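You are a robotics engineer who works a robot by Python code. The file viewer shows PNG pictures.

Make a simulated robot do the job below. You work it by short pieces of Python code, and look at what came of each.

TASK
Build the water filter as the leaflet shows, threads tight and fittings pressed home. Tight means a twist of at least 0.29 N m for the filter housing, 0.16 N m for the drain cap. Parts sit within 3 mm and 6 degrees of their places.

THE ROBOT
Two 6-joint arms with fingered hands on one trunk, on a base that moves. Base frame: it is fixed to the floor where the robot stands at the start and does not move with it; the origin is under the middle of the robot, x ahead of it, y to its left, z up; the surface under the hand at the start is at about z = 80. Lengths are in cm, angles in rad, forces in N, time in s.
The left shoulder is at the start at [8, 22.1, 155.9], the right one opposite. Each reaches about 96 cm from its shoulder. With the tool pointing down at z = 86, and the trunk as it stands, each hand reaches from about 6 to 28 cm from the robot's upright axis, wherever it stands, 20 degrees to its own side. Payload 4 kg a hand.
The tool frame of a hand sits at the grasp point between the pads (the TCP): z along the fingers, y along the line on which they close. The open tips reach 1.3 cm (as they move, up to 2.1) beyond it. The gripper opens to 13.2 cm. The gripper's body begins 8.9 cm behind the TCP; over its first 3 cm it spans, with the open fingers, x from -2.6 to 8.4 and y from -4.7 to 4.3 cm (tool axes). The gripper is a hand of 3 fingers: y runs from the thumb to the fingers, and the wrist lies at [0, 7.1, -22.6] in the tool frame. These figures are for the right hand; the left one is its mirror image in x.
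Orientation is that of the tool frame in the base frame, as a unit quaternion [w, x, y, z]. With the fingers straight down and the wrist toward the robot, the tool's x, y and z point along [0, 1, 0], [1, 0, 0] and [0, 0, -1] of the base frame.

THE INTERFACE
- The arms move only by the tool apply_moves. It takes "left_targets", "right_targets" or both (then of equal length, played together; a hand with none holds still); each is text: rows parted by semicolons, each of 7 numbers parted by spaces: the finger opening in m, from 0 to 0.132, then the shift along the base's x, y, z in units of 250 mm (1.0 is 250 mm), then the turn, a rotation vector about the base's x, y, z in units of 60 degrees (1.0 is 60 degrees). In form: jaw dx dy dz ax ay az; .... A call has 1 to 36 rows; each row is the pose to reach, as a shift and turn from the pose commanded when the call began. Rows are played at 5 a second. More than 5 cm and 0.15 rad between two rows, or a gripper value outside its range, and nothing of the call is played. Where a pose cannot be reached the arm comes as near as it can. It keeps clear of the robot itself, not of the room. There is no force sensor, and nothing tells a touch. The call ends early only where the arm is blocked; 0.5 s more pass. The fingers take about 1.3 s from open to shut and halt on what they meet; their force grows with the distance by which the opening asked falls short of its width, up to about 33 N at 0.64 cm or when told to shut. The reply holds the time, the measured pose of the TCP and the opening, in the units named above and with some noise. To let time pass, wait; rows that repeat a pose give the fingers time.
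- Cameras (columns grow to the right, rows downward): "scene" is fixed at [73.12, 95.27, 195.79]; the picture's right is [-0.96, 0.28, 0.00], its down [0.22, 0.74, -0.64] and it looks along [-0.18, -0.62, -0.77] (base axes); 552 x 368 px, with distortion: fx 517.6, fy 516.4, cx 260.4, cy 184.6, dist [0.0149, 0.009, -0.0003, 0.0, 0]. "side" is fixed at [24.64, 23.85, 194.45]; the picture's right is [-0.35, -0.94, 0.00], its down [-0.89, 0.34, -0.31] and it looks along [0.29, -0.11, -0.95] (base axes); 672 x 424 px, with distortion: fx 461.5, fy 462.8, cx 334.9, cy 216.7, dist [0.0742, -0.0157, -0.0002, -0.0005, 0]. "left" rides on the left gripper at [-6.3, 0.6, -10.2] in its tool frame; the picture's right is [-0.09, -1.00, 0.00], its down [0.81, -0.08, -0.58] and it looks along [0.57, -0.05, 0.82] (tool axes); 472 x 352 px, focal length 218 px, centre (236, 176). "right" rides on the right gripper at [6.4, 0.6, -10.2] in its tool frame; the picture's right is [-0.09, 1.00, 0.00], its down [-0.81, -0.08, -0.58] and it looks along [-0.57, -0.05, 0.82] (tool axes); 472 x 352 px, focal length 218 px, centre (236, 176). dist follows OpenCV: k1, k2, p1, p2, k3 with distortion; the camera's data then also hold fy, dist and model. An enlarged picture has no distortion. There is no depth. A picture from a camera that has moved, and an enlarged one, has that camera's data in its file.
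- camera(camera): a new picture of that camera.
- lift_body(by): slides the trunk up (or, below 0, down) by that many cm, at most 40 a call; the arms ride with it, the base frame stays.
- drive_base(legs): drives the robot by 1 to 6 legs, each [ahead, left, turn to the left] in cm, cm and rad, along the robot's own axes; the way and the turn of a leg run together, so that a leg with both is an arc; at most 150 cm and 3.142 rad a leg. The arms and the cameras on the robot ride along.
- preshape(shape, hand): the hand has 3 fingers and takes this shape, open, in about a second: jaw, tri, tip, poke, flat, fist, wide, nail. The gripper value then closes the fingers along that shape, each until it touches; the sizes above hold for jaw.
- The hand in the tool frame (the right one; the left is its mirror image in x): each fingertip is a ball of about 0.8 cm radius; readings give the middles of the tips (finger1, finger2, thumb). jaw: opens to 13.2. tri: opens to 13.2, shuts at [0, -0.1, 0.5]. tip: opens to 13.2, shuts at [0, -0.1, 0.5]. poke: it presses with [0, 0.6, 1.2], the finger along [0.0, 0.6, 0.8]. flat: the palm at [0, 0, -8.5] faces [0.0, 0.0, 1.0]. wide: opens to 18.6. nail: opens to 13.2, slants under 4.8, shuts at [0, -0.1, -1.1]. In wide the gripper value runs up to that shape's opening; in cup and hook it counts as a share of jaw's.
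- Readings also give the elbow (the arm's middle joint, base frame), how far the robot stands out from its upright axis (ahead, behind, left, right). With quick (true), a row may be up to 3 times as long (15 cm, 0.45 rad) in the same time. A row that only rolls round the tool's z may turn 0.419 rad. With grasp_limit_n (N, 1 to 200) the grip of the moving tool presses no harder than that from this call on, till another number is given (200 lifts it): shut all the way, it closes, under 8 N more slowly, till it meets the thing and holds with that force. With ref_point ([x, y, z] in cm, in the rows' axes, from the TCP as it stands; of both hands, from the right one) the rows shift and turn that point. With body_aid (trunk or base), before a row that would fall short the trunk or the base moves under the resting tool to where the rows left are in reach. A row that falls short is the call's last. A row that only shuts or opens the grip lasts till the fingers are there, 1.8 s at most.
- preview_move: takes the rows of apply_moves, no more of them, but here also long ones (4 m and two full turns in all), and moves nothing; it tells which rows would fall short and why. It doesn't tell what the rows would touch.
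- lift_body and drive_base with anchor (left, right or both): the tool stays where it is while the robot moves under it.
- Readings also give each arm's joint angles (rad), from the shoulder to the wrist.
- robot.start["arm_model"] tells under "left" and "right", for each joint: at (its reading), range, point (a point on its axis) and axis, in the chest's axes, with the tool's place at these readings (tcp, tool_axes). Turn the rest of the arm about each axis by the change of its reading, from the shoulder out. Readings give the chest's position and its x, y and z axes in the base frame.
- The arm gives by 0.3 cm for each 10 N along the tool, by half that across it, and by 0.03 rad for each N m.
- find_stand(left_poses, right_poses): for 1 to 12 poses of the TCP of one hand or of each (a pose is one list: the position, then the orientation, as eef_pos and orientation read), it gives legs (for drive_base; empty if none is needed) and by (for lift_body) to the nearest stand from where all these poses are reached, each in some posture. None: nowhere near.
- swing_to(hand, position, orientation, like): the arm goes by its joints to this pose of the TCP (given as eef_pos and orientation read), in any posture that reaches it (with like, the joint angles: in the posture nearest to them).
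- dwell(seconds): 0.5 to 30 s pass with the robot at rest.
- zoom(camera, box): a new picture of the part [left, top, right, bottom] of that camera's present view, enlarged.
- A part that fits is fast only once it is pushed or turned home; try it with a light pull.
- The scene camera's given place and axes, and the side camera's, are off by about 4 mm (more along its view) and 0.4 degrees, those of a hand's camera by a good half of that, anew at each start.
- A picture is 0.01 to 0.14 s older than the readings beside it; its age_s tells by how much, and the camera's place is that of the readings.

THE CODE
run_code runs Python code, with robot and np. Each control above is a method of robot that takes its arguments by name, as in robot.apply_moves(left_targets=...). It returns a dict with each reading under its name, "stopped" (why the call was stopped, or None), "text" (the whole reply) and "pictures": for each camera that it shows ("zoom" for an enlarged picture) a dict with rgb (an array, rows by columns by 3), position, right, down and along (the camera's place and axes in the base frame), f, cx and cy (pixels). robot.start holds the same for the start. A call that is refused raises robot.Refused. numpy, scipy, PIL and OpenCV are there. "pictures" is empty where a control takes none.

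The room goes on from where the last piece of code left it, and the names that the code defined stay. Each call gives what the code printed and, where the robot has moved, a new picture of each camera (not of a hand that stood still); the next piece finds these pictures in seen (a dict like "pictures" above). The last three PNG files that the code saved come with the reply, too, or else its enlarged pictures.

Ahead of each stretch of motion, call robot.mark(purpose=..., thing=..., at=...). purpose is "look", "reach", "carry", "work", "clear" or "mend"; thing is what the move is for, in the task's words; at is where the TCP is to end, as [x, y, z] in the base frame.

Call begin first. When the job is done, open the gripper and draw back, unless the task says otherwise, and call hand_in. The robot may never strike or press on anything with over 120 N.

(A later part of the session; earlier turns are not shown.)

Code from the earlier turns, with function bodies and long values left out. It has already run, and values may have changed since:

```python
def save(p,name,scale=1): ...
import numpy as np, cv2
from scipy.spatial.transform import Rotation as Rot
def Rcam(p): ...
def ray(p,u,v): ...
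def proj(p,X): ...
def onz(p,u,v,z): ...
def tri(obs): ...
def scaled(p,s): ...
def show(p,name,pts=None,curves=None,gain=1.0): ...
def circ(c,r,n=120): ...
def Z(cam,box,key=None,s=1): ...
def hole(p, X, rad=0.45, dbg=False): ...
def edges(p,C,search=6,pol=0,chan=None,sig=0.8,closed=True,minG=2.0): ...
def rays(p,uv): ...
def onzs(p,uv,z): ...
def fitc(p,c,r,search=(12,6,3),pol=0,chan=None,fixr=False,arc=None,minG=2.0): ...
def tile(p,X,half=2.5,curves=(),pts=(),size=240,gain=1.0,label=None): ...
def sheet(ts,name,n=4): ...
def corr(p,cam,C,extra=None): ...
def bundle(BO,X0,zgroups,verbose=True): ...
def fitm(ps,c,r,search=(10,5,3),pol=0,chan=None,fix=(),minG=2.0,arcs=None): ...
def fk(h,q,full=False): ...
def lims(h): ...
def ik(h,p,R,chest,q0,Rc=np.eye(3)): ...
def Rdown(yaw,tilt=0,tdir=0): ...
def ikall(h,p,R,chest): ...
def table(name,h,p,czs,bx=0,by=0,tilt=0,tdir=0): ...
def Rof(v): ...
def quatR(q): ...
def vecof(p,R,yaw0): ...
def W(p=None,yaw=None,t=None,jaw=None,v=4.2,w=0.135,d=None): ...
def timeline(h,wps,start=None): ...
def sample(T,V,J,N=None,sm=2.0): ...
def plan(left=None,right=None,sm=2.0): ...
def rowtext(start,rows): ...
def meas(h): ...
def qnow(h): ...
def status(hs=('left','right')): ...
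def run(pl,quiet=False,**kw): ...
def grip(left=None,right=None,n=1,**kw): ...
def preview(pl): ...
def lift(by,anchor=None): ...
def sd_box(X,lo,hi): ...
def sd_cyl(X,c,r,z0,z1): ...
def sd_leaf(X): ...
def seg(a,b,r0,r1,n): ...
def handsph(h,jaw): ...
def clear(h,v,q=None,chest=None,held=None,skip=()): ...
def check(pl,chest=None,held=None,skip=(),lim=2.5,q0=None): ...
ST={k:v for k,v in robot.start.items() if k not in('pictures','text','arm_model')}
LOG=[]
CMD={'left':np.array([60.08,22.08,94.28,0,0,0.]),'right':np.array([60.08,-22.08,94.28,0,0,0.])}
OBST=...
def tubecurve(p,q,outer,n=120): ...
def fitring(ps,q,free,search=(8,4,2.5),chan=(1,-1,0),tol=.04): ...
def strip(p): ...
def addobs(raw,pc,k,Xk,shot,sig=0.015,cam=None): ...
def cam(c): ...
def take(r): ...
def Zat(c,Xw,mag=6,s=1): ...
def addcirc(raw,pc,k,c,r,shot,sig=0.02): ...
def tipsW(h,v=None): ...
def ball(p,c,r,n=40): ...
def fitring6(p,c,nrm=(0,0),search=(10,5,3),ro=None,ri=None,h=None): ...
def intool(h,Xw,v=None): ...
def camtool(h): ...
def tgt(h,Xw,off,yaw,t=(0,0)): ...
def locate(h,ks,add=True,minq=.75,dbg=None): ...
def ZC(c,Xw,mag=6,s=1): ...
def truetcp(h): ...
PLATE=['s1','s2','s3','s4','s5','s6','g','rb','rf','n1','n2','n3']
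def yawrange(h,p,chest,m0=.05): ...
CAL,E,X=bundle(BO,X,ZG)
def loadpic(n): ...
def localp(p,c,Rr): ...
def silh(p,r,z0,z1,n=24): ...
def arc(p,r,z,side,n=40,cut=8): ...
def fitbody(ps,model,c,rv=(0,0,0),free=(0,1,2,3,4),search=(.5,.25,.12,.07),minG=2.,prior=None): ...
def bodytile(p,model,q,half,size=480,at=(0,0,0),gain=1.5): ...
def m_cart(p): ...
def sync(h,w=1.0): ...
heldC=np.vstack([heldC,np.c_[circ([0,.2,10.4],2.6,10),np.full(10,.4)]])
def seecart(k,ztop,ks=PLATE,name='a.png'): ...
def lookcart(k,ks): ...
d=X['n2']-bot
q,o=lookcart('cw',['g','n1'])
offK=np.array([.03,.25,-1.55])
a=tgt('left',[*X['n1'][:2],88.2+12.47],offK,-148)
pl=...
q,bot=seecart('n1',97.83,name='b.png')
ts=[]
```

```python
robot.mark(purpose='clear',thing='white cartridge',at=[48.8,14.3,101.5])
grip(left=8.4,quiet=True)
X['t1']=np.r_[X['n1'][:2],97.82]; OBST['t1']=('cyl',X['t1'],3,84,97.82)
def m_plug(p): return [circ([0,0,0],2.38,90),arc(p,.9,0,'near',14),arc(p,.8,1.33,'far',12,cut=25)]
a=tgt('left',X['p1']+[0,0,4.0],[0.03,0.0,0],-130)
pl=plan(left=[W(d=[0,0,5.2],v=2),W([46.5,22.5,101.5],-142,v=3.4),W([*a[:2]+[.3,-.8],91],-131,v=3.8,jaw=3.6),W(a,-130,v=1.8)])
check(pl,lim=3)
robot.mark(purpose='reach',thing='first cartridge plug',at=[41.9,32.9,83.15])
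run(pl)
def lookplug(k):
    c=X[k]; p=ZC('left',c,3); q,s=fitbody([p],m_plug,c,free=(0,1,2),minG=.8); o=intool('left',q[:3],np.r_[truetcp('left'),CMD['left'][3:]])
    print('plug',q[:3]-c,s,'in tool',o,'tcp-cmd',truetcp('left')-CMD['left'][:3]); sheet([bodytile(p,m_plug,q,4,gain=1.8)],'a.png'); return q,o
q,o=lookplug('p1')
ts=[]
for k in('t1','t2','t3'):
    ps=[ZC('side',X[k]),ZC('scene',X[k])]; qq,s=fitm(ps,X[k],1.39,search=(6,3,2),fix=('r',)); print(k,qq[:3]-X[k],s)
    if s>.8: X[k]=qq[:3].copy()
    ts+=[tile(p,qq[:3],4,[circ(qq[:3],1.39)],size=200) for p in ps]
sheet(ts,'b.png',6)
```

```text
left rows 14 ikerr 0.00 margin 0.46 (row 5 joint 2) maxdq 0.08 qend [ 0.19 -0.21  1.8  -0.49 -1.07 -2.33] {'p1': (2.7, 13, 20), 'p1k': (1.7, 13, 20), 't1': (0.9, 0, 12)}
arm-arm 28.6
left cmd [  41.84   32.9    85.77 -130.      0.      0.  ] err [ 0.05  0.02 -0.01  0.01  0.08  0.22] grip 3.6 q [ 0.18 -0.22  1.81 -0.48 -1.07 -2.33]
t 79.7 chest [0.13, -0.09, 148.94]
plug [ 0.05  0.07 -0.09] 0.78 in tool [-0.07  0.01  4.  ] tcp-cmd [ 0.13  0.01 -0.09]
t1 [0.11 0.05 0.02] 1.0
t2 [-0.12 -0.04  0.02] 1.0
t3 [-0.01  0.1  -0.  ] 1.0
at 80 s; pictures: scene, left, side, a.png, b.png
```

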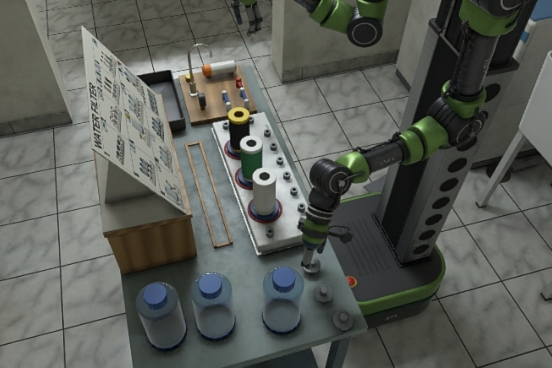

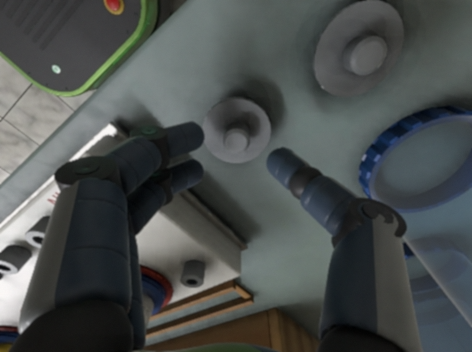

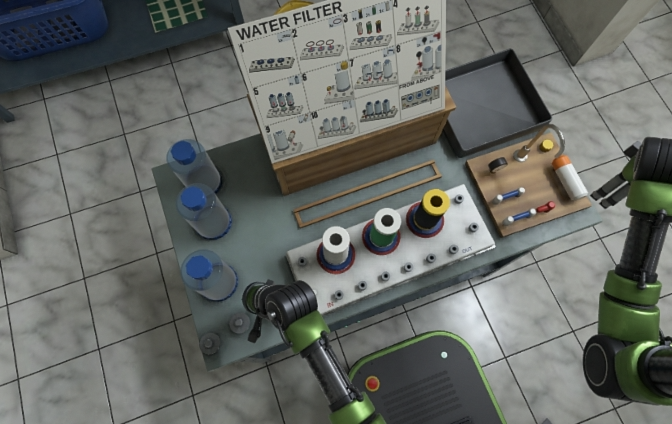

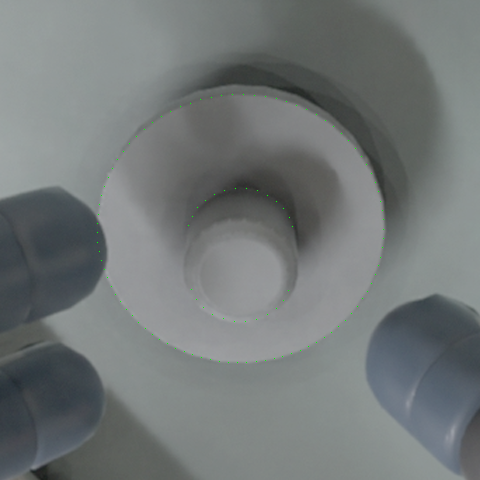

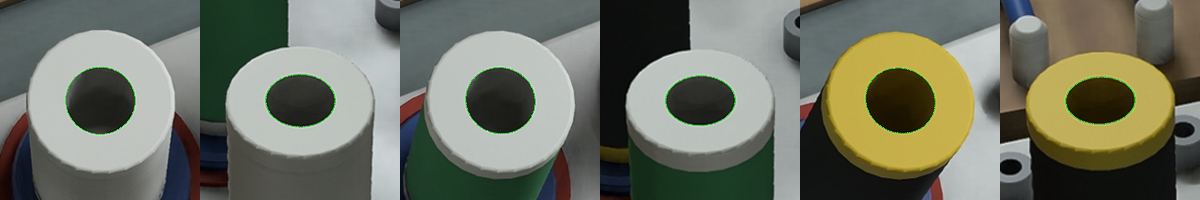

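```python
def goto_off(h,o,want,v=1.0,quiet=True):
    d=Rof(CMD[h])@(np.array(o)-np.array(want)); return run(plan(**{h:[W(d=[d[0],d[1],d[2]*.4],v=v),W(d=[0,0,d[2]*.6],v=v)]}),quiet=quiet)
goto_off('left',o,[.03,.25,1.45],.9)
q,o=lookplug('p1')
grip(left=0.6,grasp_limit_n=14); print(ST['left_fingertips'])
q,o=lookplug('p1')
```

```text
plug [ 0.01  0.06 -0.02] 0.73 in tool [0.05 0.43 1.52] tcp-cmd [0.2  0.15 0.06]
left cmd [  41.91   33.15   83.21 -130.      0.      0.  ] err [ 0.16  0.1  -0.03  0.01  0.04  0.11] grip 1.66 q [ 0.19 -0.21  1.72 -0.5  -1.   -2.3 ]
t 82.4 chest [0.26, -0.07, 148.81]
[[-1.22, 1.5, 0.54], [1.29, 1.61, 0.45], [-0.05, -1.78, 0.4]]
plug [-0.22 -0.03  0.11] 0.44 in tool [-0.09  0.59  1.39] tcp-cmd [0.17 0.1  0.05]
at 82 s; pictures: scene, left, side, a.png
```

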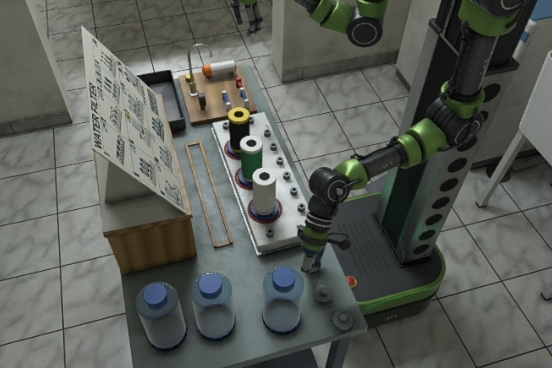

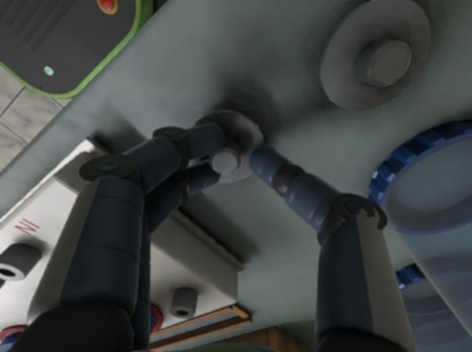

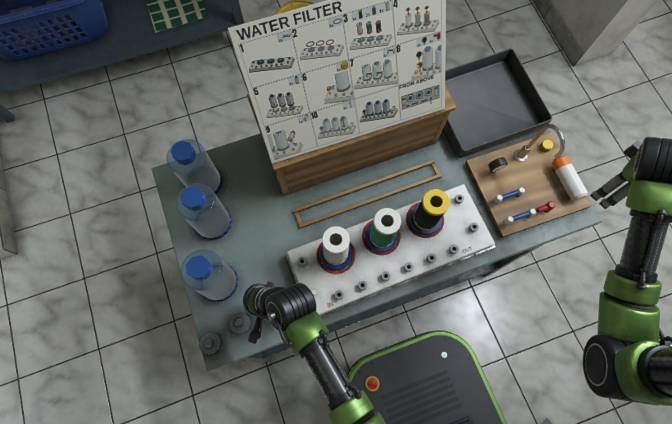

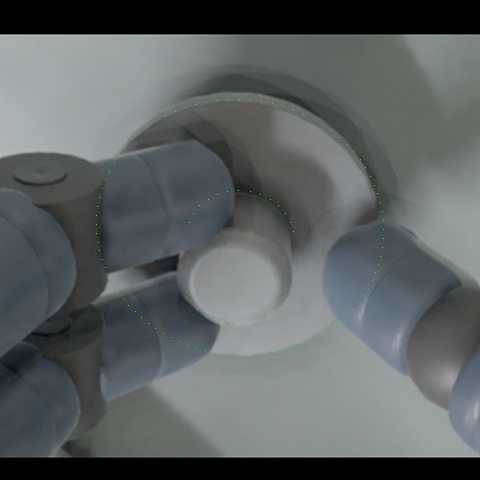

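```python
c=X['p1']; T=tipsW('left',np.r_[truetcp('left'),CMD['left'][3:]])
ts=[tile(p,c+[0,0,.5],3.5,[circ(c,2.38)]+[ball(p,t,.8) for t in T],size=560,gain=2) for p in(ZC('scene',c),ZC('left',c,3))]
sheet(ts,'a.png'); print(T, LOG[-1][:900])
```

```text
[[40.18 32.88 82.72]
 [42.03 31.19 82.81]
 [43.19 34.64 82.86]] clock: 82.4
left_eef_pos: [42.07, 33.25, 83.18]
left_orientation: [0.0, 0.94, -0.342, -0.001]
left_grip_width: 1.66
left_shape: jaw
left_fingertips: [[-1.22, 1.5, 0.54], [1.29, 1.61, 0.45], [-0.05, -1.78, 0.4]]
left_joint angles: [0.192, -0.208, 0.0, 1.724, -0.501, -1.0, -2.3]
left_elbow: [4.05, 21.27, 111.4]
right_eef_pos: [37.9, -42.95, 103.04]
right_orientation: [-0.001, -0.175, 0.985, 0.001]
right_grip_width: 5.07
right_shape: jaw
right_fingertips: [[1.24, 3.2, 0.44], [-1.23, 3.3, 0.53], [0.06, -3.5, 0.4]]
right_joint angles: [0.478, -0.11, 0.0, 2.225, -0.449, -1.56, -2.527]
right_elbow: [7.8, -21.81, 111.31]
left joints allow a turn about the tool's z of: [0.349, -1.571]
trunk travel left (down, up): [-74.1, 9.9]
robot x, y, heading: [-0.04, -0.17, -0.003]
stands out: [46.8, 29.0, 39.2, 50.0]
chest position: [0.26, -0.07, 148.81]
chest axes: [[1.0, 0.0, -0.0011], [0.0, 1.0, 0.0003],
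at 82 s; pictures: a.png
```

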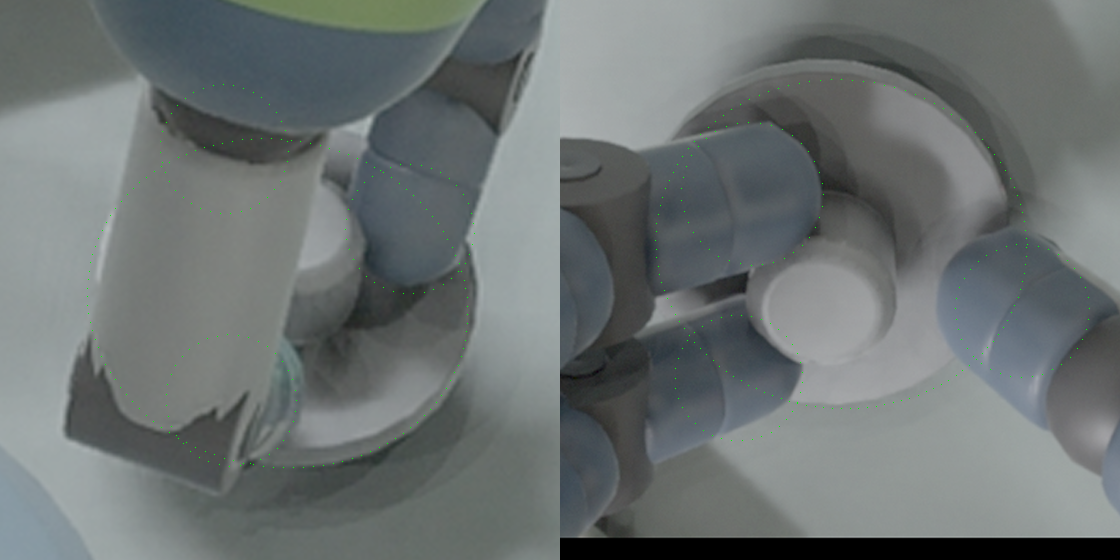

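```python
robot.mark(purpose='mend',thing='first cartridge plug',at=[41.7,32.9,83.45])
grip(left=2.6,quiet=True)
d=Rof(CMD['left'])@np.array([-.08,.28,-.25])
run(plan(left=[W(d=d,v=.5)],sm=1))
q,o=lookplug('p1')
grip(left=0.6,grasp_limit_n=14); print(ST['left_fingertips'])
q,o=lookplug('p1')
```

```text
left cmd [  41.67   32.99   83.46 -130.      0.      0.  ] err [ 0.12  0.13 -0.16  0.01  0.08  0.22] grip 2.65 q [ 0.19 -0.21  1.74 -0.5  -1.01 -2.3 ]
t 84.8 chest [0.27, -0.05, 148.81]
plug [-0.46 -0.06  0.27] 0.61 in tool [-0.18  0.47  1.3 ] tcp-cmd [ 0.17  0.08 -0.12]
left cmd [  41.67   32.99   83.46 -130.      0.      0.  ] err [ 0.12  0.12 -0.15  0.01  0.08  0.22] grip 1.09 q [ 0.19 -0.21  1.74 -0.5  -1.01 -2.3 ]
t 86.0 chest [0.28, -0.05, 148.81]
[[-1.17, 1.3, 0.53], [1.24, 1.37, 0.52], [-0.01, -1.1, 0.29]]
plug [-0.28 -0.1   0.08] 0.6 in tool [-0.01  0.39  1.5 ] tcp-cmd [ 0.17  0.08 -0.11]
at 86 s; pictures: scene, left, side, a.png
```

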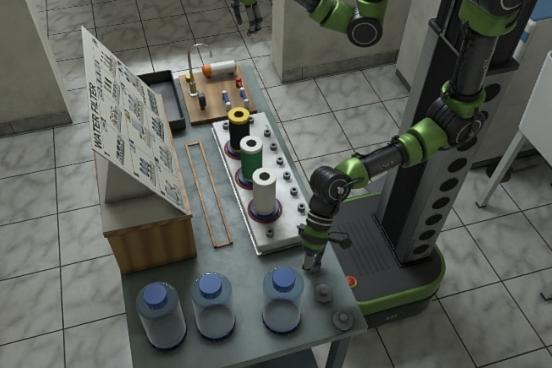

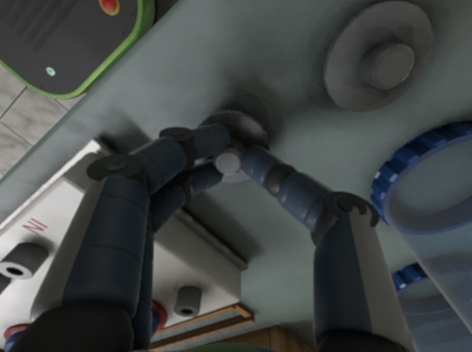

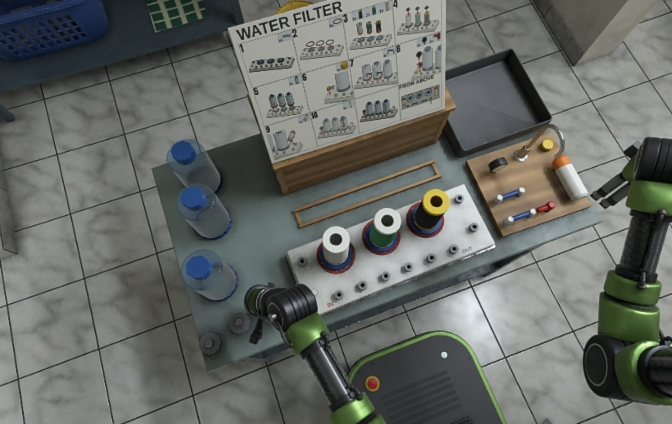

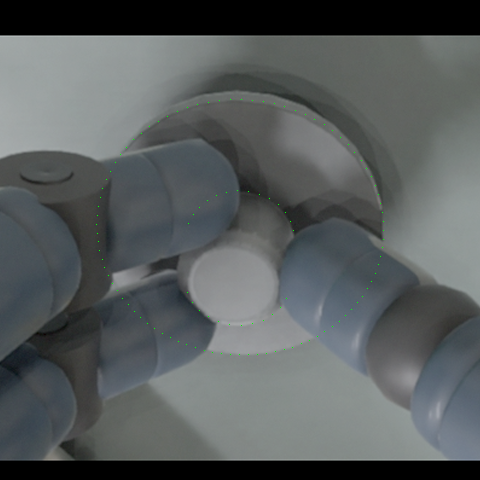

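```python
offP=o.copy(); del OBST['p1'],OBST['p1k']
heldP=np.vstack([np.c_[circ([0,.3,1.7],2.1,12),np.full(12,.3)],[[0,.3,2.2,1.2]]])
def carryplug(k,yaw,via):
    a=tgt('left',[*X[k][:2],100.6],offP,yaw); c=CMD['left']
    pl=plan(left=[W(d=[0,0,2.5],v=1.4)]+via+[W([*a[:2]+[-.3,3],104.3],yaw+1,v=3.6),W([*a[:2],103.3],yaw,v=2),W(a,v=1.1)])
    check(pl,held=heldP,lim=3); run(pl)
def m_plug2(p): return [circ([0,0,0],2.38,90),arc(p,2.38,-.42,'near',30),arc(p,.9,0,'near',14),arc(p,.8,1.33,'far',12,cut=25)]
def seeplug(k,name='a.png'):
    locate('left',PLATE+[t for t in('t1','t2','t3') if t!=k and t not in PLUGGED],add=False); c=truetcp('left')+Rof(CMD['left'])@offP
    ps=[ZC('left',c,3),ZC('scene',c),ZC('side',c)]; q,s=fitbody(ps,m_plug2,c,search=(.25,.12,.07),minG=1.)
    bot=q[:3]+Rot.from_rotvec(q[3:]).apply([0,0,-1.77])
    print('disc',q[:3]-X[k],'tilt',np.degrees(q[3:5]),s,'stem end',bot-X[k],'tcp-cmd',truetcp('left')-CMD['left'][:3],'in tool',intool('left',q[:3],np.r_[truetcp('left'),CMD['left'][3:]]))
    sheet([bodytile(p,m_plug2,q,4.2,at=(0,0,-.5),size=420,gain=1.6) for p in ps],name); return q,bot
PLUGGED=[]
robot.mark(purpose='carry',thing='first cartridge plug',at=[49.2,-9.5,99.7])
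carryplug('t3',-160,[W([42,29,99],-134,v=3.8),W([44,21,104.3],-142,v=3.8)])
q,bot=seeplug('t3')
```

```text
left rows 21 ikerr 0.00 margin 0.31 (row 13 joint 4) maxdq 0.10 qend [-0.77  0.33  1.64 -0.61 -1.61 -2.17] {'table': (0.3, 0, 49), 't3': (0.9, 20, 49)}
arm-arm 14.6
left cmd [  49.55   -9.39  102.1  -160.      0.      0.  ] err [ 0.02  0.03 -0.08  0.04  0.13  0.19] grip 0.98 q [-0.77  0.33  1.65 -0.62 -1.62 -2.17]
t 90.8 chest [0.4, -0.29, 148.88]
left fix on ['s5', 's6'] shift [-0.02 -0.05  0.06] turn [-0.04 -0.05  0.  ] res 0.007
disc [ 0.07 -0.09  2.67] tilt [ 2.26 -1.66] 0.57 stem end [ 0.12 -0.02  0.9 ] tcp-cmd [ 0.08 -0.07 -0.13] in tool [-0.    0.41  1.49]
at 91 s; pictures: scene, left, side, a.png
```

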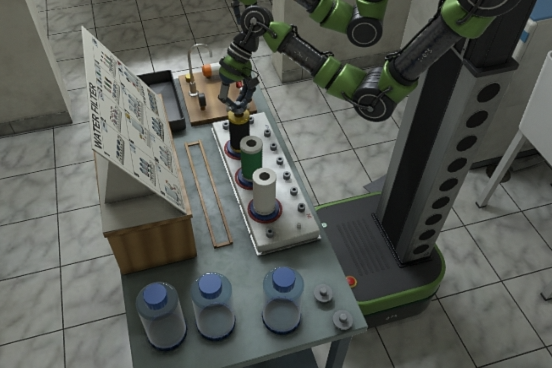

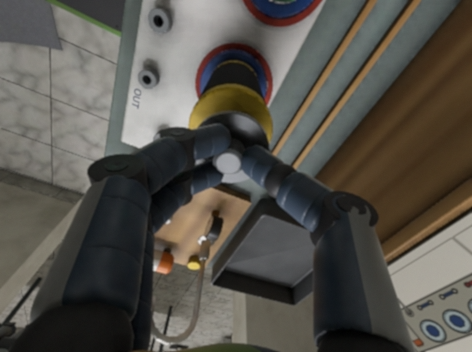

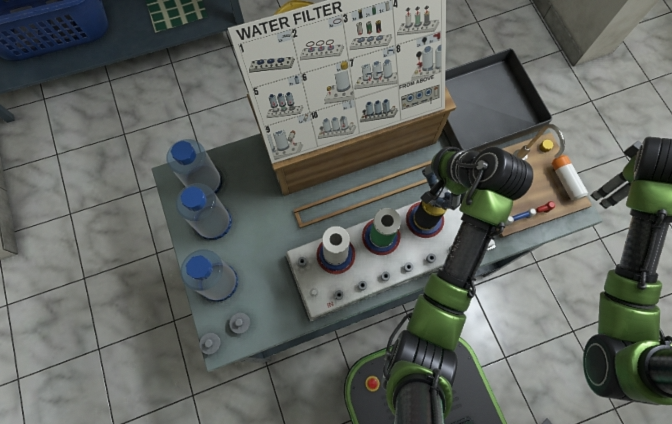

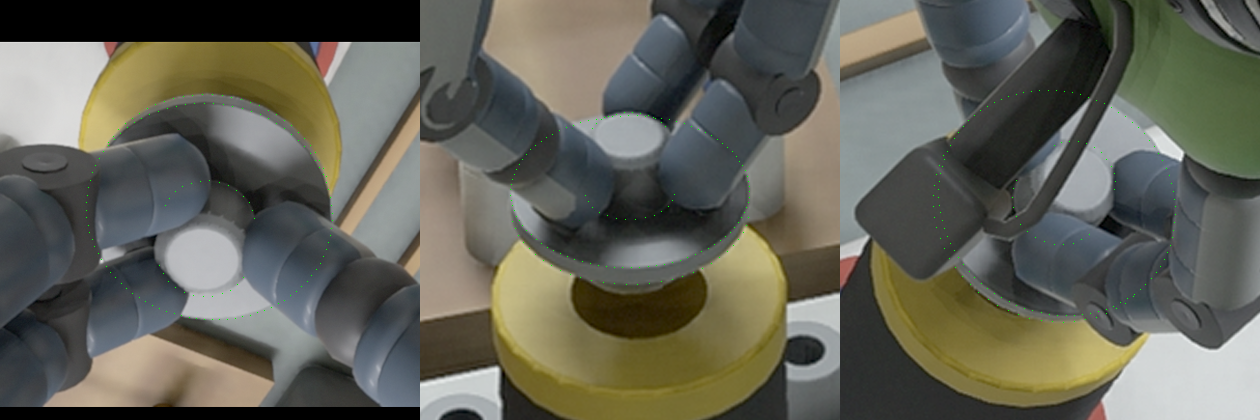

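```python
def place(h,q,c,rv=(0,0,0),gain=1.0):
    """commanded pose that brings the held thing from its measured pose q to centre c, turn rv"""
    D=Rot.from_rotvec((Rot.from_rotvec(rv)*Rot.from_rotvec(q[3:]).inv()).as_rotvec()*gain).as_matrix()
    return vecof(np.array(c)+D@(CMD[h][:3]-q[:3]),D@Rof(CMD[h]),CMD[h][3])
def WV(v,dz=0,**k): return W(v[:3]+[0,0,dz],v[3],v[4:6],**k)
v=place('left',q,[*X['t3'][:2],97.82+.42],gain=.8)
run(plan(left=[WV(v,1.6,v=.7,w=.04),WV(v,-.4,v=.55)],sm=1.5))
q,bot=seeplug('t3')
```

```text
Traceback (most recent call last):
  File "code55", line 8, in <module>
    run(plan(left=[WV(v,1.6,v=.7,w=.04),WV(v,-.4,v=.55)],sm=1.5))
                   ~~^^^^^^^^^^^^^^^^^^
TypeError: WV() got multiple values for argument 'v'
at 91 s; pictures: none, as the robot has not moved
```

```python
def WV(vec,dz=0,**k): return W(vec[:3]+[0,0,dz],vec[3],vec[4:6],**k)
run(plan(left=[WV(v,1.6,v=.7,w=.04),WV(v,-.4,v=.55)],sm=1.5))
q,bot=seeplug('t3')
```

```text
left cmd [  49.52   -9.25   99.44 -160.     -1.8     1.33] err [ 0.04 -0.15  0.27 -0.21  0.34 -0.02] grip 1.04 q [-0.75  0.31  1.61 -0.58 -1.56 -2.14]
t 92.8 chest [0.34, -0.28, 148.98]
left fix on ['s5', 's6'] shift [ 0.05 -0.05  0.01] turn [-0.04  0.    0.01] res 0.004
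disc [ 0.06 -0.12  0.29] tilt [-0.81 -7.08] 0.41 stem end [ 0.28 -0.15 -1.46] tcp-cmd [ 0.06 -0.11  0.25] in tool [0.11 0.36 1.59]
at 93 s; pictures: scene, left, side, a.png
```

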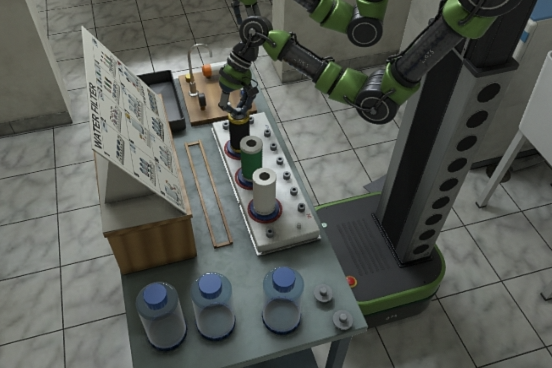

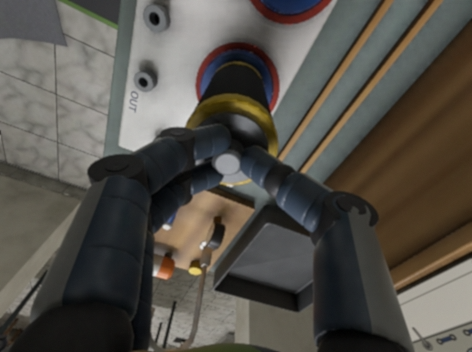

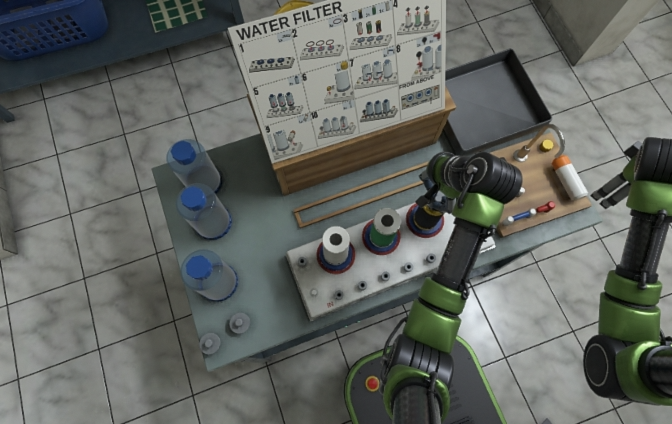

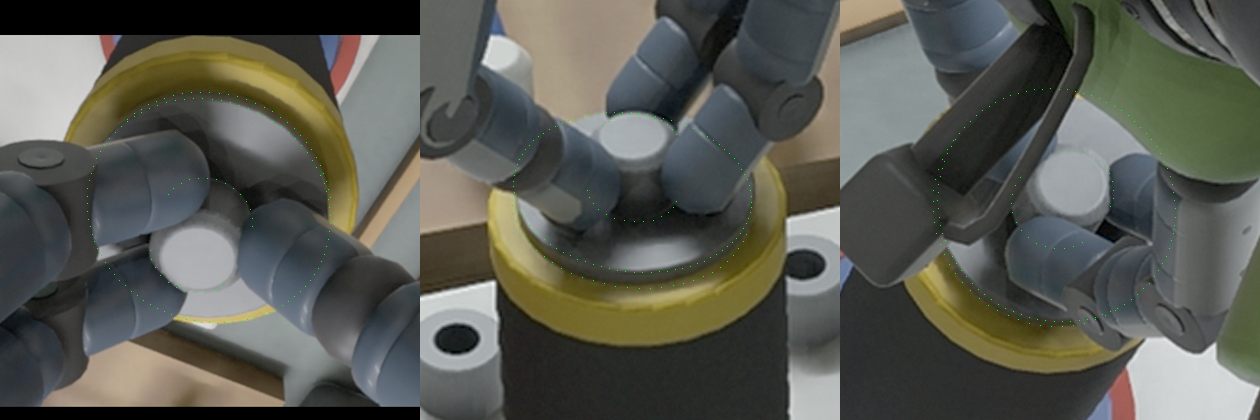

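```python
robot.mark(purpose='clear',thing='first cartridge plug',at=[49.4,-9.3,104])
run(plan(left=[W(d=[0,0,.4],v=.5,jaw=2.7)],sm=1),quiet=True)
PLUGGED.append('t3'); OBST['t3p']=('cyl',X['t3'],2.4,97,98.3); OBST['t3k']=('cyl',X['t3'],.9,97,99.75)
a=tgt('left',X['p2']+[0,0,4.0],[0.0,0.25,0],-122)
pl=plan(left=[W(d=[0,0,4.2],v=1.6),W([44.5,21,103.5],-140,(0,0),v=4),W([41.5,36,95],-126,v=3.8),W([*a[:2]+[0,-.4],89.5],-122,v=3),W(a,v=1.7)])
check(pl,lim=3)
robot.mark(purpose='reach',thing='second cartridge plug',at=[41.8,41.4,83.4])
run(pl)
def checkplug(k,name='b.png'):
    c=X[k]+[0,0,.42]; ps=[ZC('scene',c),ZC('side',c)]; q,s=fitbody(ps,m_plug2,c,search=(.15,.1,.07),minG=1.); print(k,'plug',q[:3]-X[k],np.degrees(q[3:5]),s)
    sheet([bodytile(p,m_plug2,q,4,size=450) for p in ps],name)
checkplug('t3')
q,o=lookplug('p2')
```

```text
left rows 22 ikerr 0.00 margin 0.31 (row 6 joint 4) maxdq 0.10 qend [ 0.42 -0.13  1.72 -0.43 -1.03 -2.43] {'h3': (2.6, 21, 30), 'p2': (2.7, 21, 0), 'p2k': (1.5, 21, 0), 't3': (0.9, 0, 20), 't3p': (0.5, 0, 20), 't3k': (0.4, 0, 0)}
arm-arm 15.6
left cmd [  41.91   41.51   85.77 -122.      0.      0.  ] err [-0.04  0.29 -0.18  0.06 -0.27  0.32] grip 2.78 q [ 0.43 -0.13  1.73 -0.43 -1.03 -2.44]
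t 99.0 chest [0.18, 0.01, 148.78]
t3 plug [0.1  0.01 0.42] [-0.76  0.32] 0.78
plug [-0.06  0.11 -0.07] 0.74 in tool [-0.03  0.42  3.99] tcp-cmd [ 0.06  0.24 -0.08]
at 99 s; pictures: scene, left, side, b.png, a.png
```

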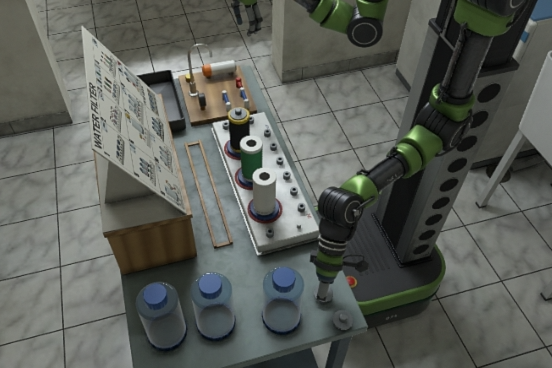

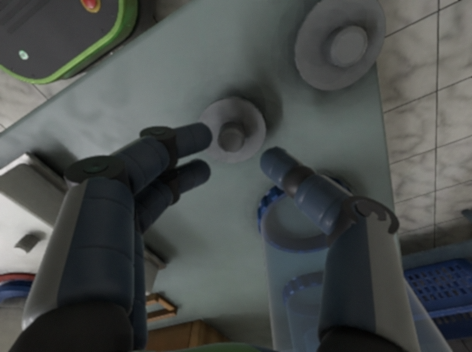

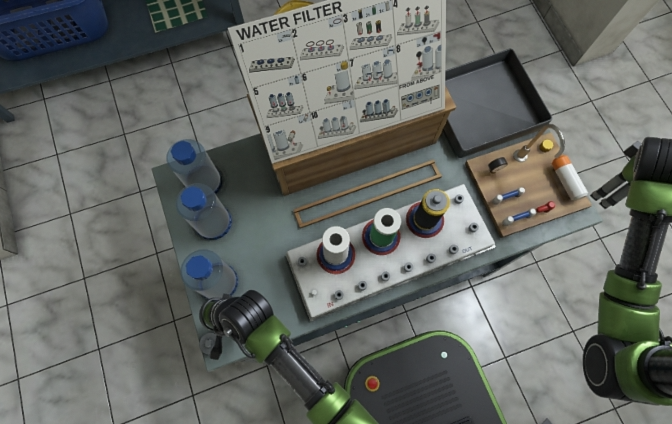

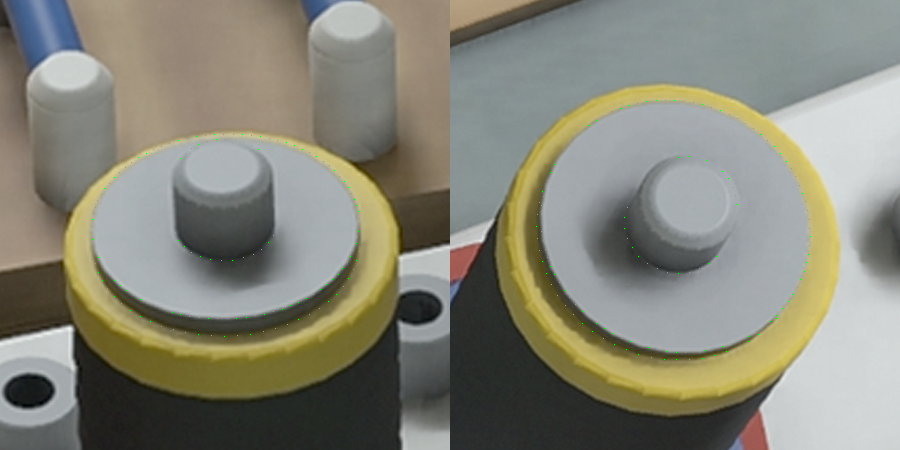

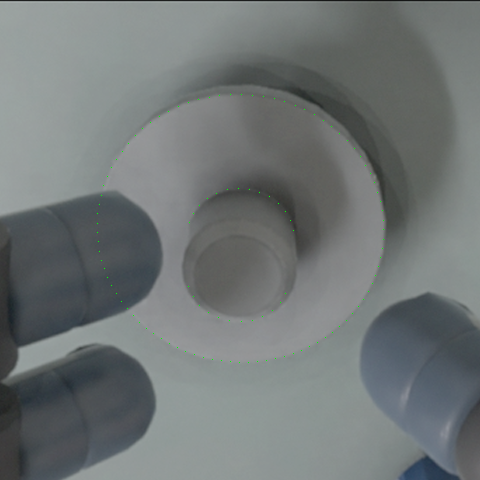

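```python
goto_off('left',o,[.0,.22,1.56],.9)
q,o=lookplug('p2')
grip(left=0.6,grasp_limit_n=14); print(ST['left_fingertips'])
q,o=lookplug('p2')
```

```text
plug [-0.05  0.21 -0.03] 0.69 in tool [-0.1   0.18  1.46] tcp-cmd [ 0.14  0.25 -0.14]
left cmd [  41.77   41.35   83.34 -122.      0.      0.  ] err [ 0.1   0.03 -0.35  0.06 -0.27  0.32] grip 2.16 q [ 0.42 -0.13  1.65 -0.45 -0.97 -2.4 ]
t 102.6 chest [0.17, -0.01, 148.78]
[[-1.25, 1.59, 0.39], [1.26, 1.43, 0.3], [0.03, -1.71, 0.22]]
plug [-0.39 -0.23 -0.06] 0.66 in tool [-0.16  0.69  1.27] tcp-cmd [ 0.12  0.21 -0.36]
at 103 s; pictures: scene, left, side, a.png
```

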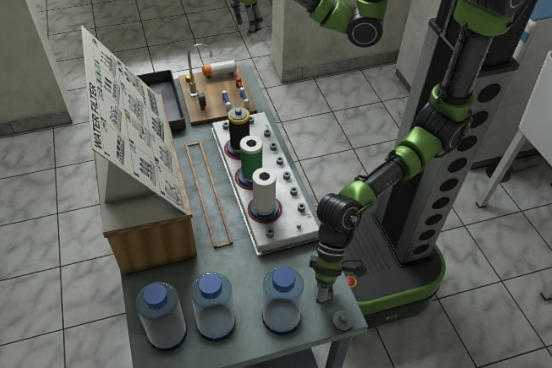

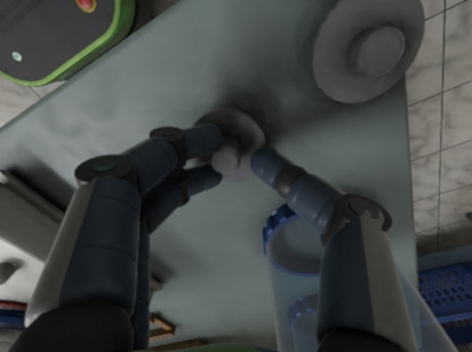

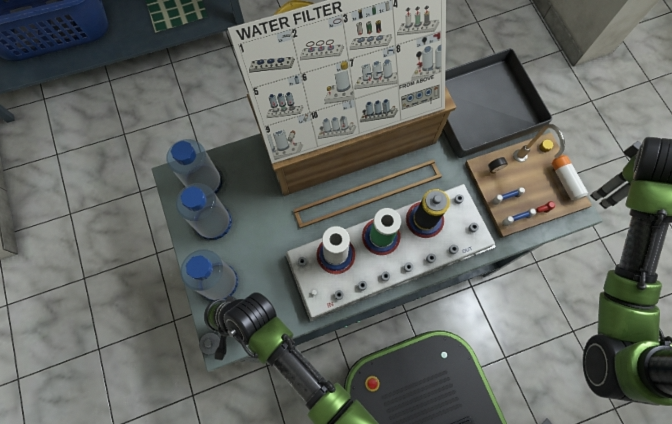

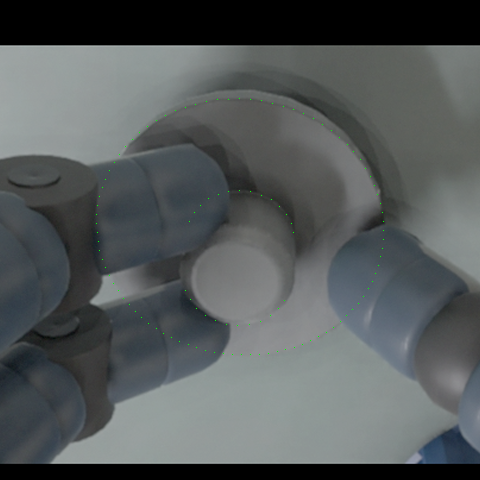

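```python
offP=o.copy(); del OBST['p2'],OBST['p2k']
robot.mark(purpose='carry',thing='second cartridge plug',at=[48.9,2.4,99.6])
carryplug('t2',-155,[W([41.8,36,98],-127,v=3.6),W([44,24,104.3],-140,v=3.6)])
print(ST['left_fingertips'])
q,bot=seeplug('t2')
```

```text
left rows 20 ikerr 0.00 margin 0.33 (row 9 joint 2) maxdq 0.10 qend [-0.57  0.16  1.87 -0.57 -1.61 -2.29] {'table': (0.2, 0, 49), 'h3': (2.4, 0, 30), 't2': (0.7, 19, 49)}
arm-arm 24.5
left cmd [  49.52    2.45  101.87 -155.      0.      0.  ] err [ 0.09 -0.04 -0.25 -0.09  0.16  0.03] grip 2.15 q [-0.57  0.15  1.88 -0.58 -1.61 -2.29]
t 107.0 chest [0.14, -0.08, 148.87]
[[-1.25, 1.59, 0.39], [1.26, 1.43, 0.3], [0.03, -1.71, 0.22]]
left fix on ['s3', 's4', 's5'] shift [-0.03 -0.05  0.01] turn [-0.03 -0.04 -0.01] res 0.007
disc [ 0.14 -0.08  2.49] tilt [ 0.04 -0.37] 0.59 stem end [ 0.15 -0.08  0.72] tcp-cmd [ 0.1  -0.06 -0.2 ] in tool [-0.13  0.66  1.34]
at 107 s; pictures: scene, left, side, a.png
```

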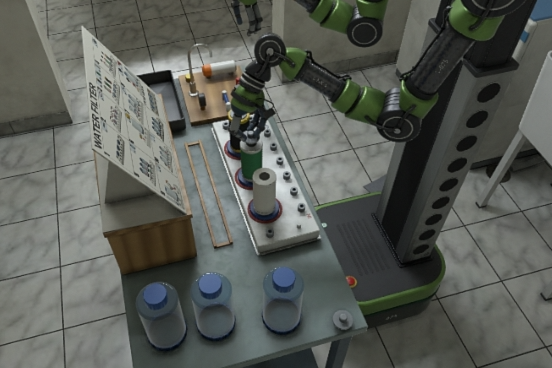

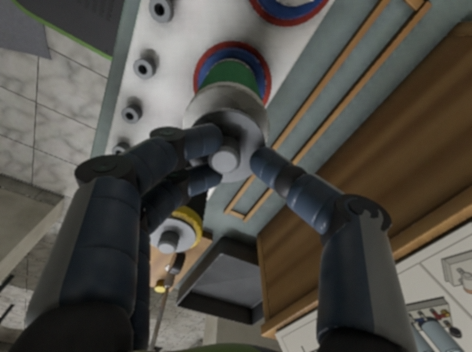

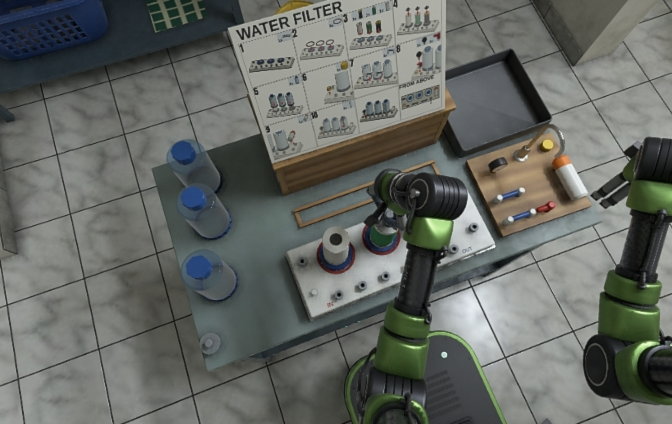

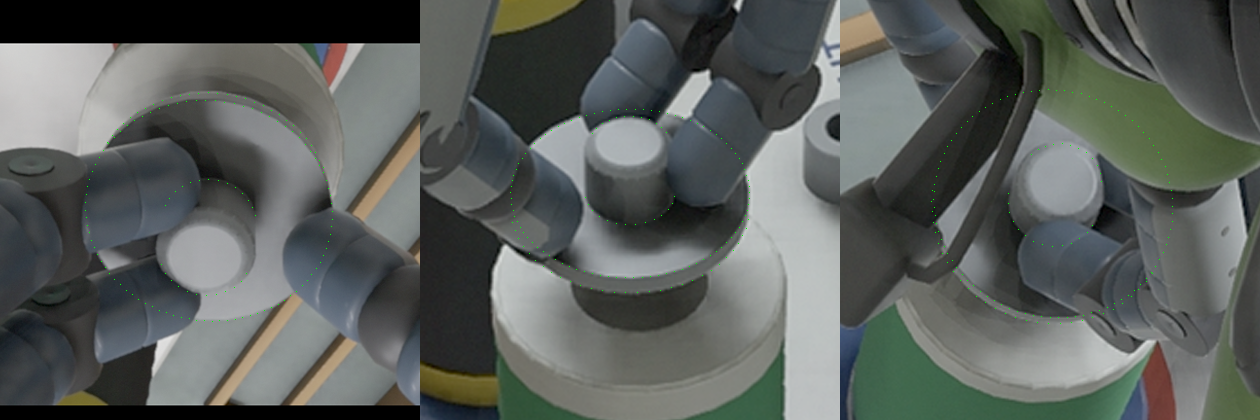

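```python
v=place('left',q,[*X['t2'][:2],97.82+.42],gain=0)
run(plan(left=[WV(v,1.5,v=.7),WV(v,-.3,v=.55)],sm=1.5))
q,bot=seeplug('t2',name='c.png')
assert q[2]<98.6
robot.mark(purpose='clear',thing='second cartridge plug',at=[49.4,2.5,104])
run(plan(left=[W(d=[0,0,.3],v=.5,jaw=3.0)],sm=1),quiet=True)
PLUGGED.append('t2'); OBST['t2p']=('cyl',X['t2'],2.4,97,98.3); OBST['t2k']=('cyl',X['t2'],.9,97,99.75)
a=tgt('left',X['p3']+[0,0,4.0],[0.0,0.15,0],-113)
pl=plan(left=[W(d=[0,0,4.2],v=1.6),W([44,22,103.5],-138,(0,0),v=4),W([39.5,42,96],-118,v=3.8),W([*a[:2]+[0,-.4],89.5],-113,v=3),W(a,v=1.7,jaw=2.5)])
check(pl,lim=3)
robot.mark(purpose='reach',thing='third cartridge plug',at=[39.8,49.2,83.5])
run(pl)
checkplug('t2')
q,o=lookplug('p3')
```

```text
left cmd [  49.38    2.53   99.48 -155.      0.      0.  ] err [ 0.13  0.11  0.02 -0.09  0.16  0.03] grip 2.19 q [-0.57  0.13  1.85 -0.58 -1.55 -2.25]
t 108.6 chest [0.09, -0.08, 148.92]
left fix on ['s3', 's4', 's5'] shift [-0.12 -0.06 -0.02] turn [-0.   -0.1   0.02] res 0.007
disc [-0.01  0.1   0.4 ] tilt [0.04 0.11] 0.48 stem end [-0.01  0.1  -1.37] tcp-cmd [0.04 0.03 0.12] in tool [-0.11  0.61  1.36]
left rows 21 ikerr 0.00 margin 0.34 (row 4 joint 4) maxdq 0.11 qend [ 0.62 -0.06  1.65 -0.41 -1.01 -2.48] {'p3': (2.7, 20, 0), 'p3k': (1.5, 20, 0), 't2': (1.0, 0, 0), 't2p': (0.5, 0, 0), 't2k': (0.4, 0, 10)}
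arm-arm 24.6
left cmd [  39.87   49.24   85.77 -113.      0.      0.  ] err [ 0.2   0.07 -0.15  0.04 -0.02 -0.11] grip 2.37 q [ 0.62 -0.06  1.66 -0.41 -1.01 -2.48]
t 114.4 chest [0.25, 0.03, 148.87]
t2 plug [-0.09  0.    0.38] [ 0.07 -0.07] 0.81
plug [-0.07  0.1   0.09] 0.81 in tool [-0.12  0.26  3.97] tcp-cmd [0.08 0.16 0.06]
at 114 s; pictures: scene, left, side, c.png, b.png, a.png
```

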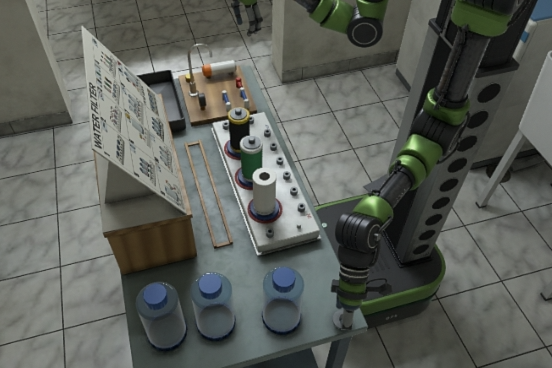

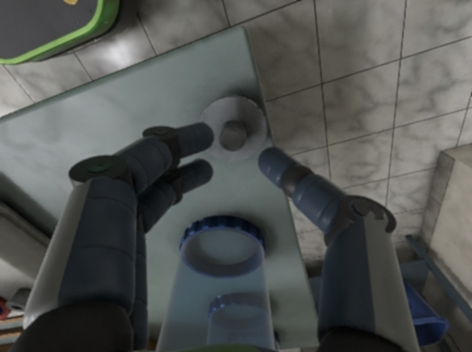

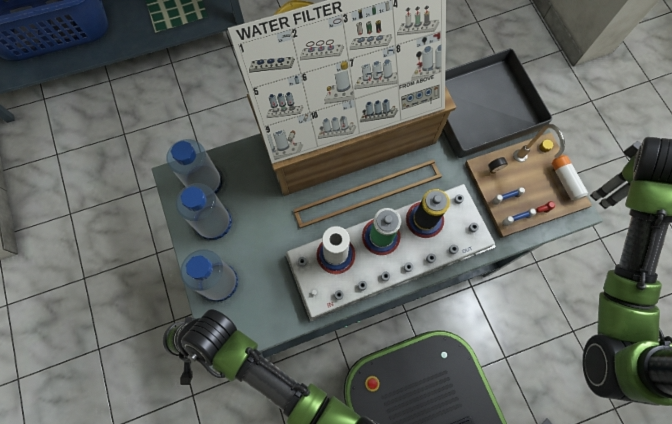

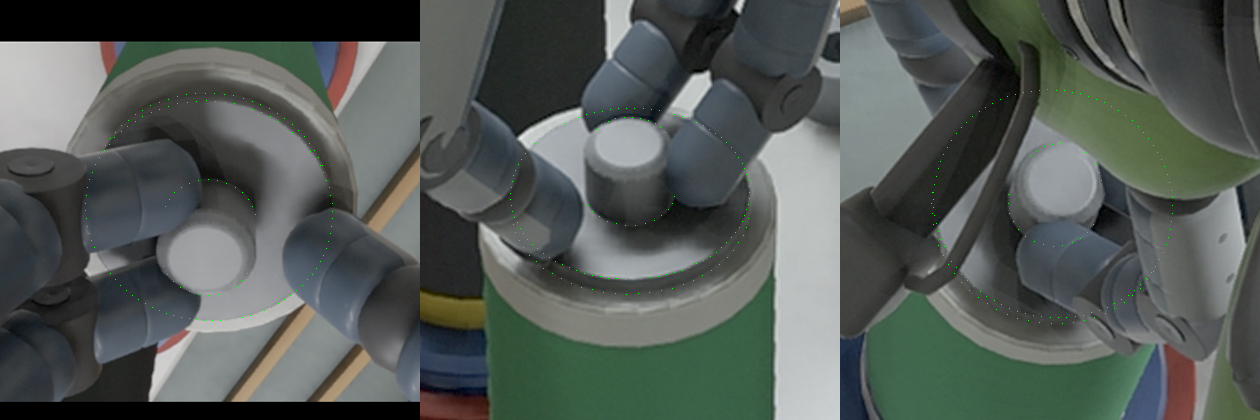

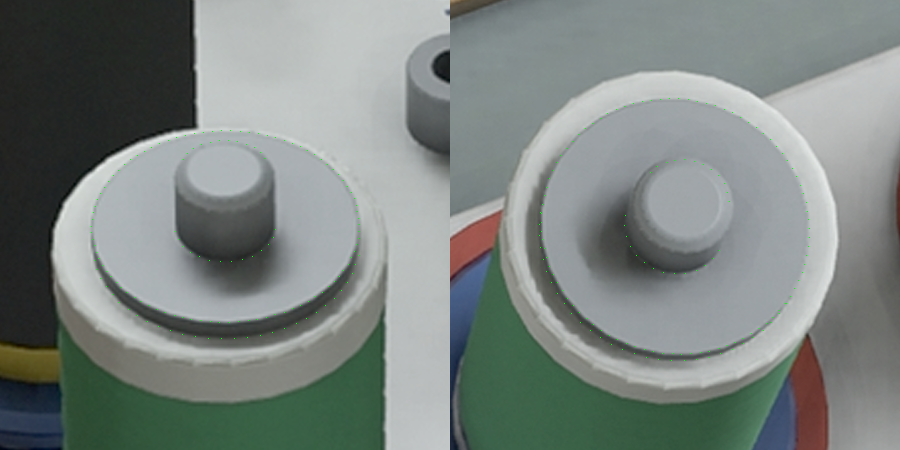

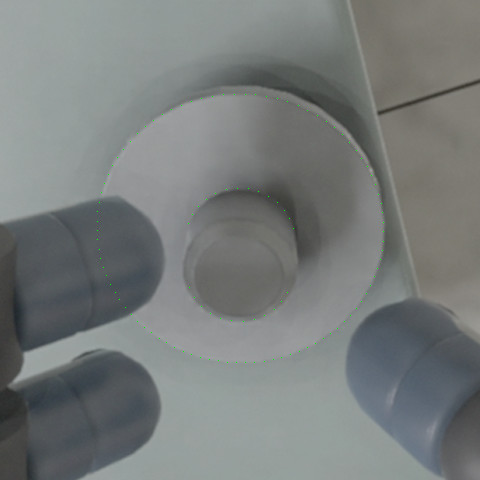

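```python
goto_off('left',o,[-.03,.2,1.68],.9)
q,o=lookplug('p3')
grip(left=0.6,grasp_limit_n=14); print(ST['left_fingertips'])
q,o=lookplug('p3')
```

```text
plug [-0.09  0.1  -0.13] 0.64 in tool [-0.01  0.15  1.63] tcp-cmd [ 0.02  0.12 -0.22]
left cmd [  39.76   49.22   83.48 -113.      0.      0.  ] err [ 0.07  0.12 -0.12  0.04 -0.02 -0.11] grip 0.97 q [ 0.62 -0.06  1.59 -0.42 -0.95 -2.45]
t 117.1 chest [0.26, 0.03, 148.87]
[[-1.2, 1.16, 0.52], [1.19, 1.31, 0.49], [0.02, -1.21, 0.27]]
plug [-0.2  -0.02  0.01] 0.45 in tool [-0.07  0.3   1.46] tcp-cmd [ 0.02  0.12 -0.24]
at 117 s; pictures: scene, left, side, a.png
```

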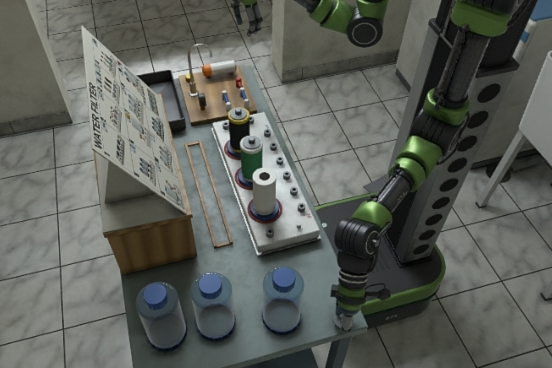

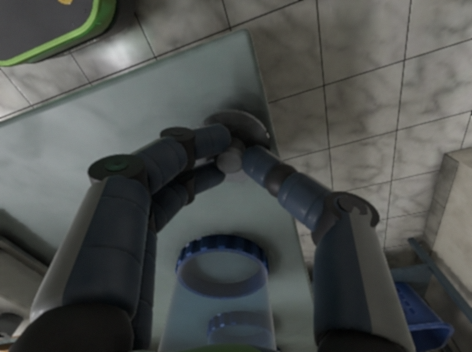

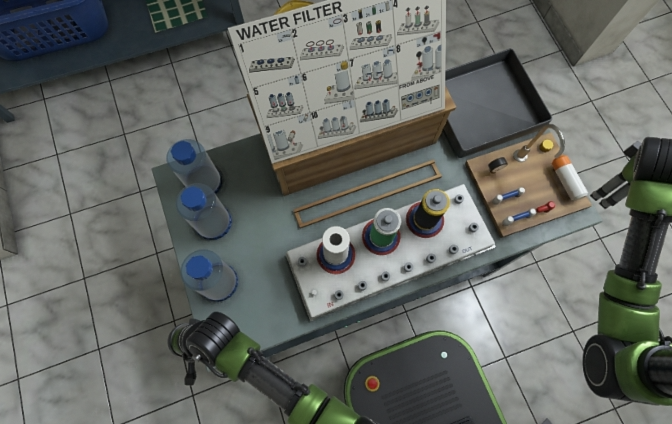

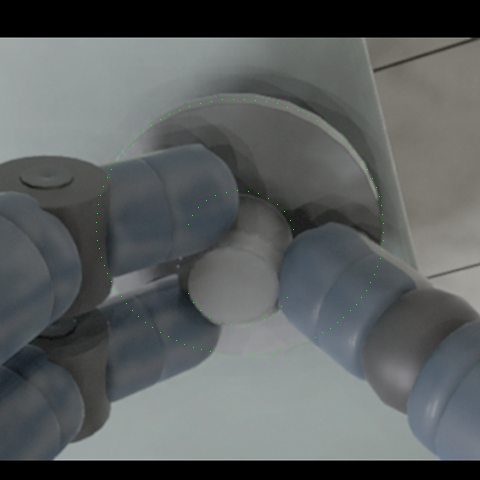

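```python
offP=np.array([-.03,.35,1.52]); del OBST['p3'],OBST['p3k']
robot.mark(purpose='carry',thing='third cartridge plug',at=[48.9,14.4,99.7])
carryplug('t1',-146,[W([40,43,97],-119,v=3.6),W([43.5,30,104],-132,v=3.6)])
q,bot=seeplug('t1')
```

```text
left rows 18 ikerr 0.00 margin 0.34 (row 10 joint 2) maxdq 0.11 qend [-0.31  0.04  2.02 -0.53 -1.59 -2.38] {'table': (0.3, 0, 49), 't1': (0.9, 17, 49)}
arm-arm 28.5
left cmd [  49.13   14.53  102.12 -146.      0.      0.  ] err [ 0.03  0.12 -0.09  0.05  0.2  -0.11] grip 0.92 q [-0.32  0.04  2.04 -0.54 -1.59 -2.38]
t 121.1 chest [0.22, -0.07, 148.81]
left fix on ['s2', 's3', 's4', 's6', 'g'] shift [-0.07 -0.05 -0.03] turn [ 0.02 -0.01 -0.05] res 0.005
disc [0.14 0.04 2.76] tilt [ 2.16 -0.64] 0.57 stem end [0.16 0.1  0.99] tcp-cmd [ 0.07  0.01 -0.06] in tool [-0.02  0.28  1.46]
at 121 s; pictures: scene, left, side, a.png
```

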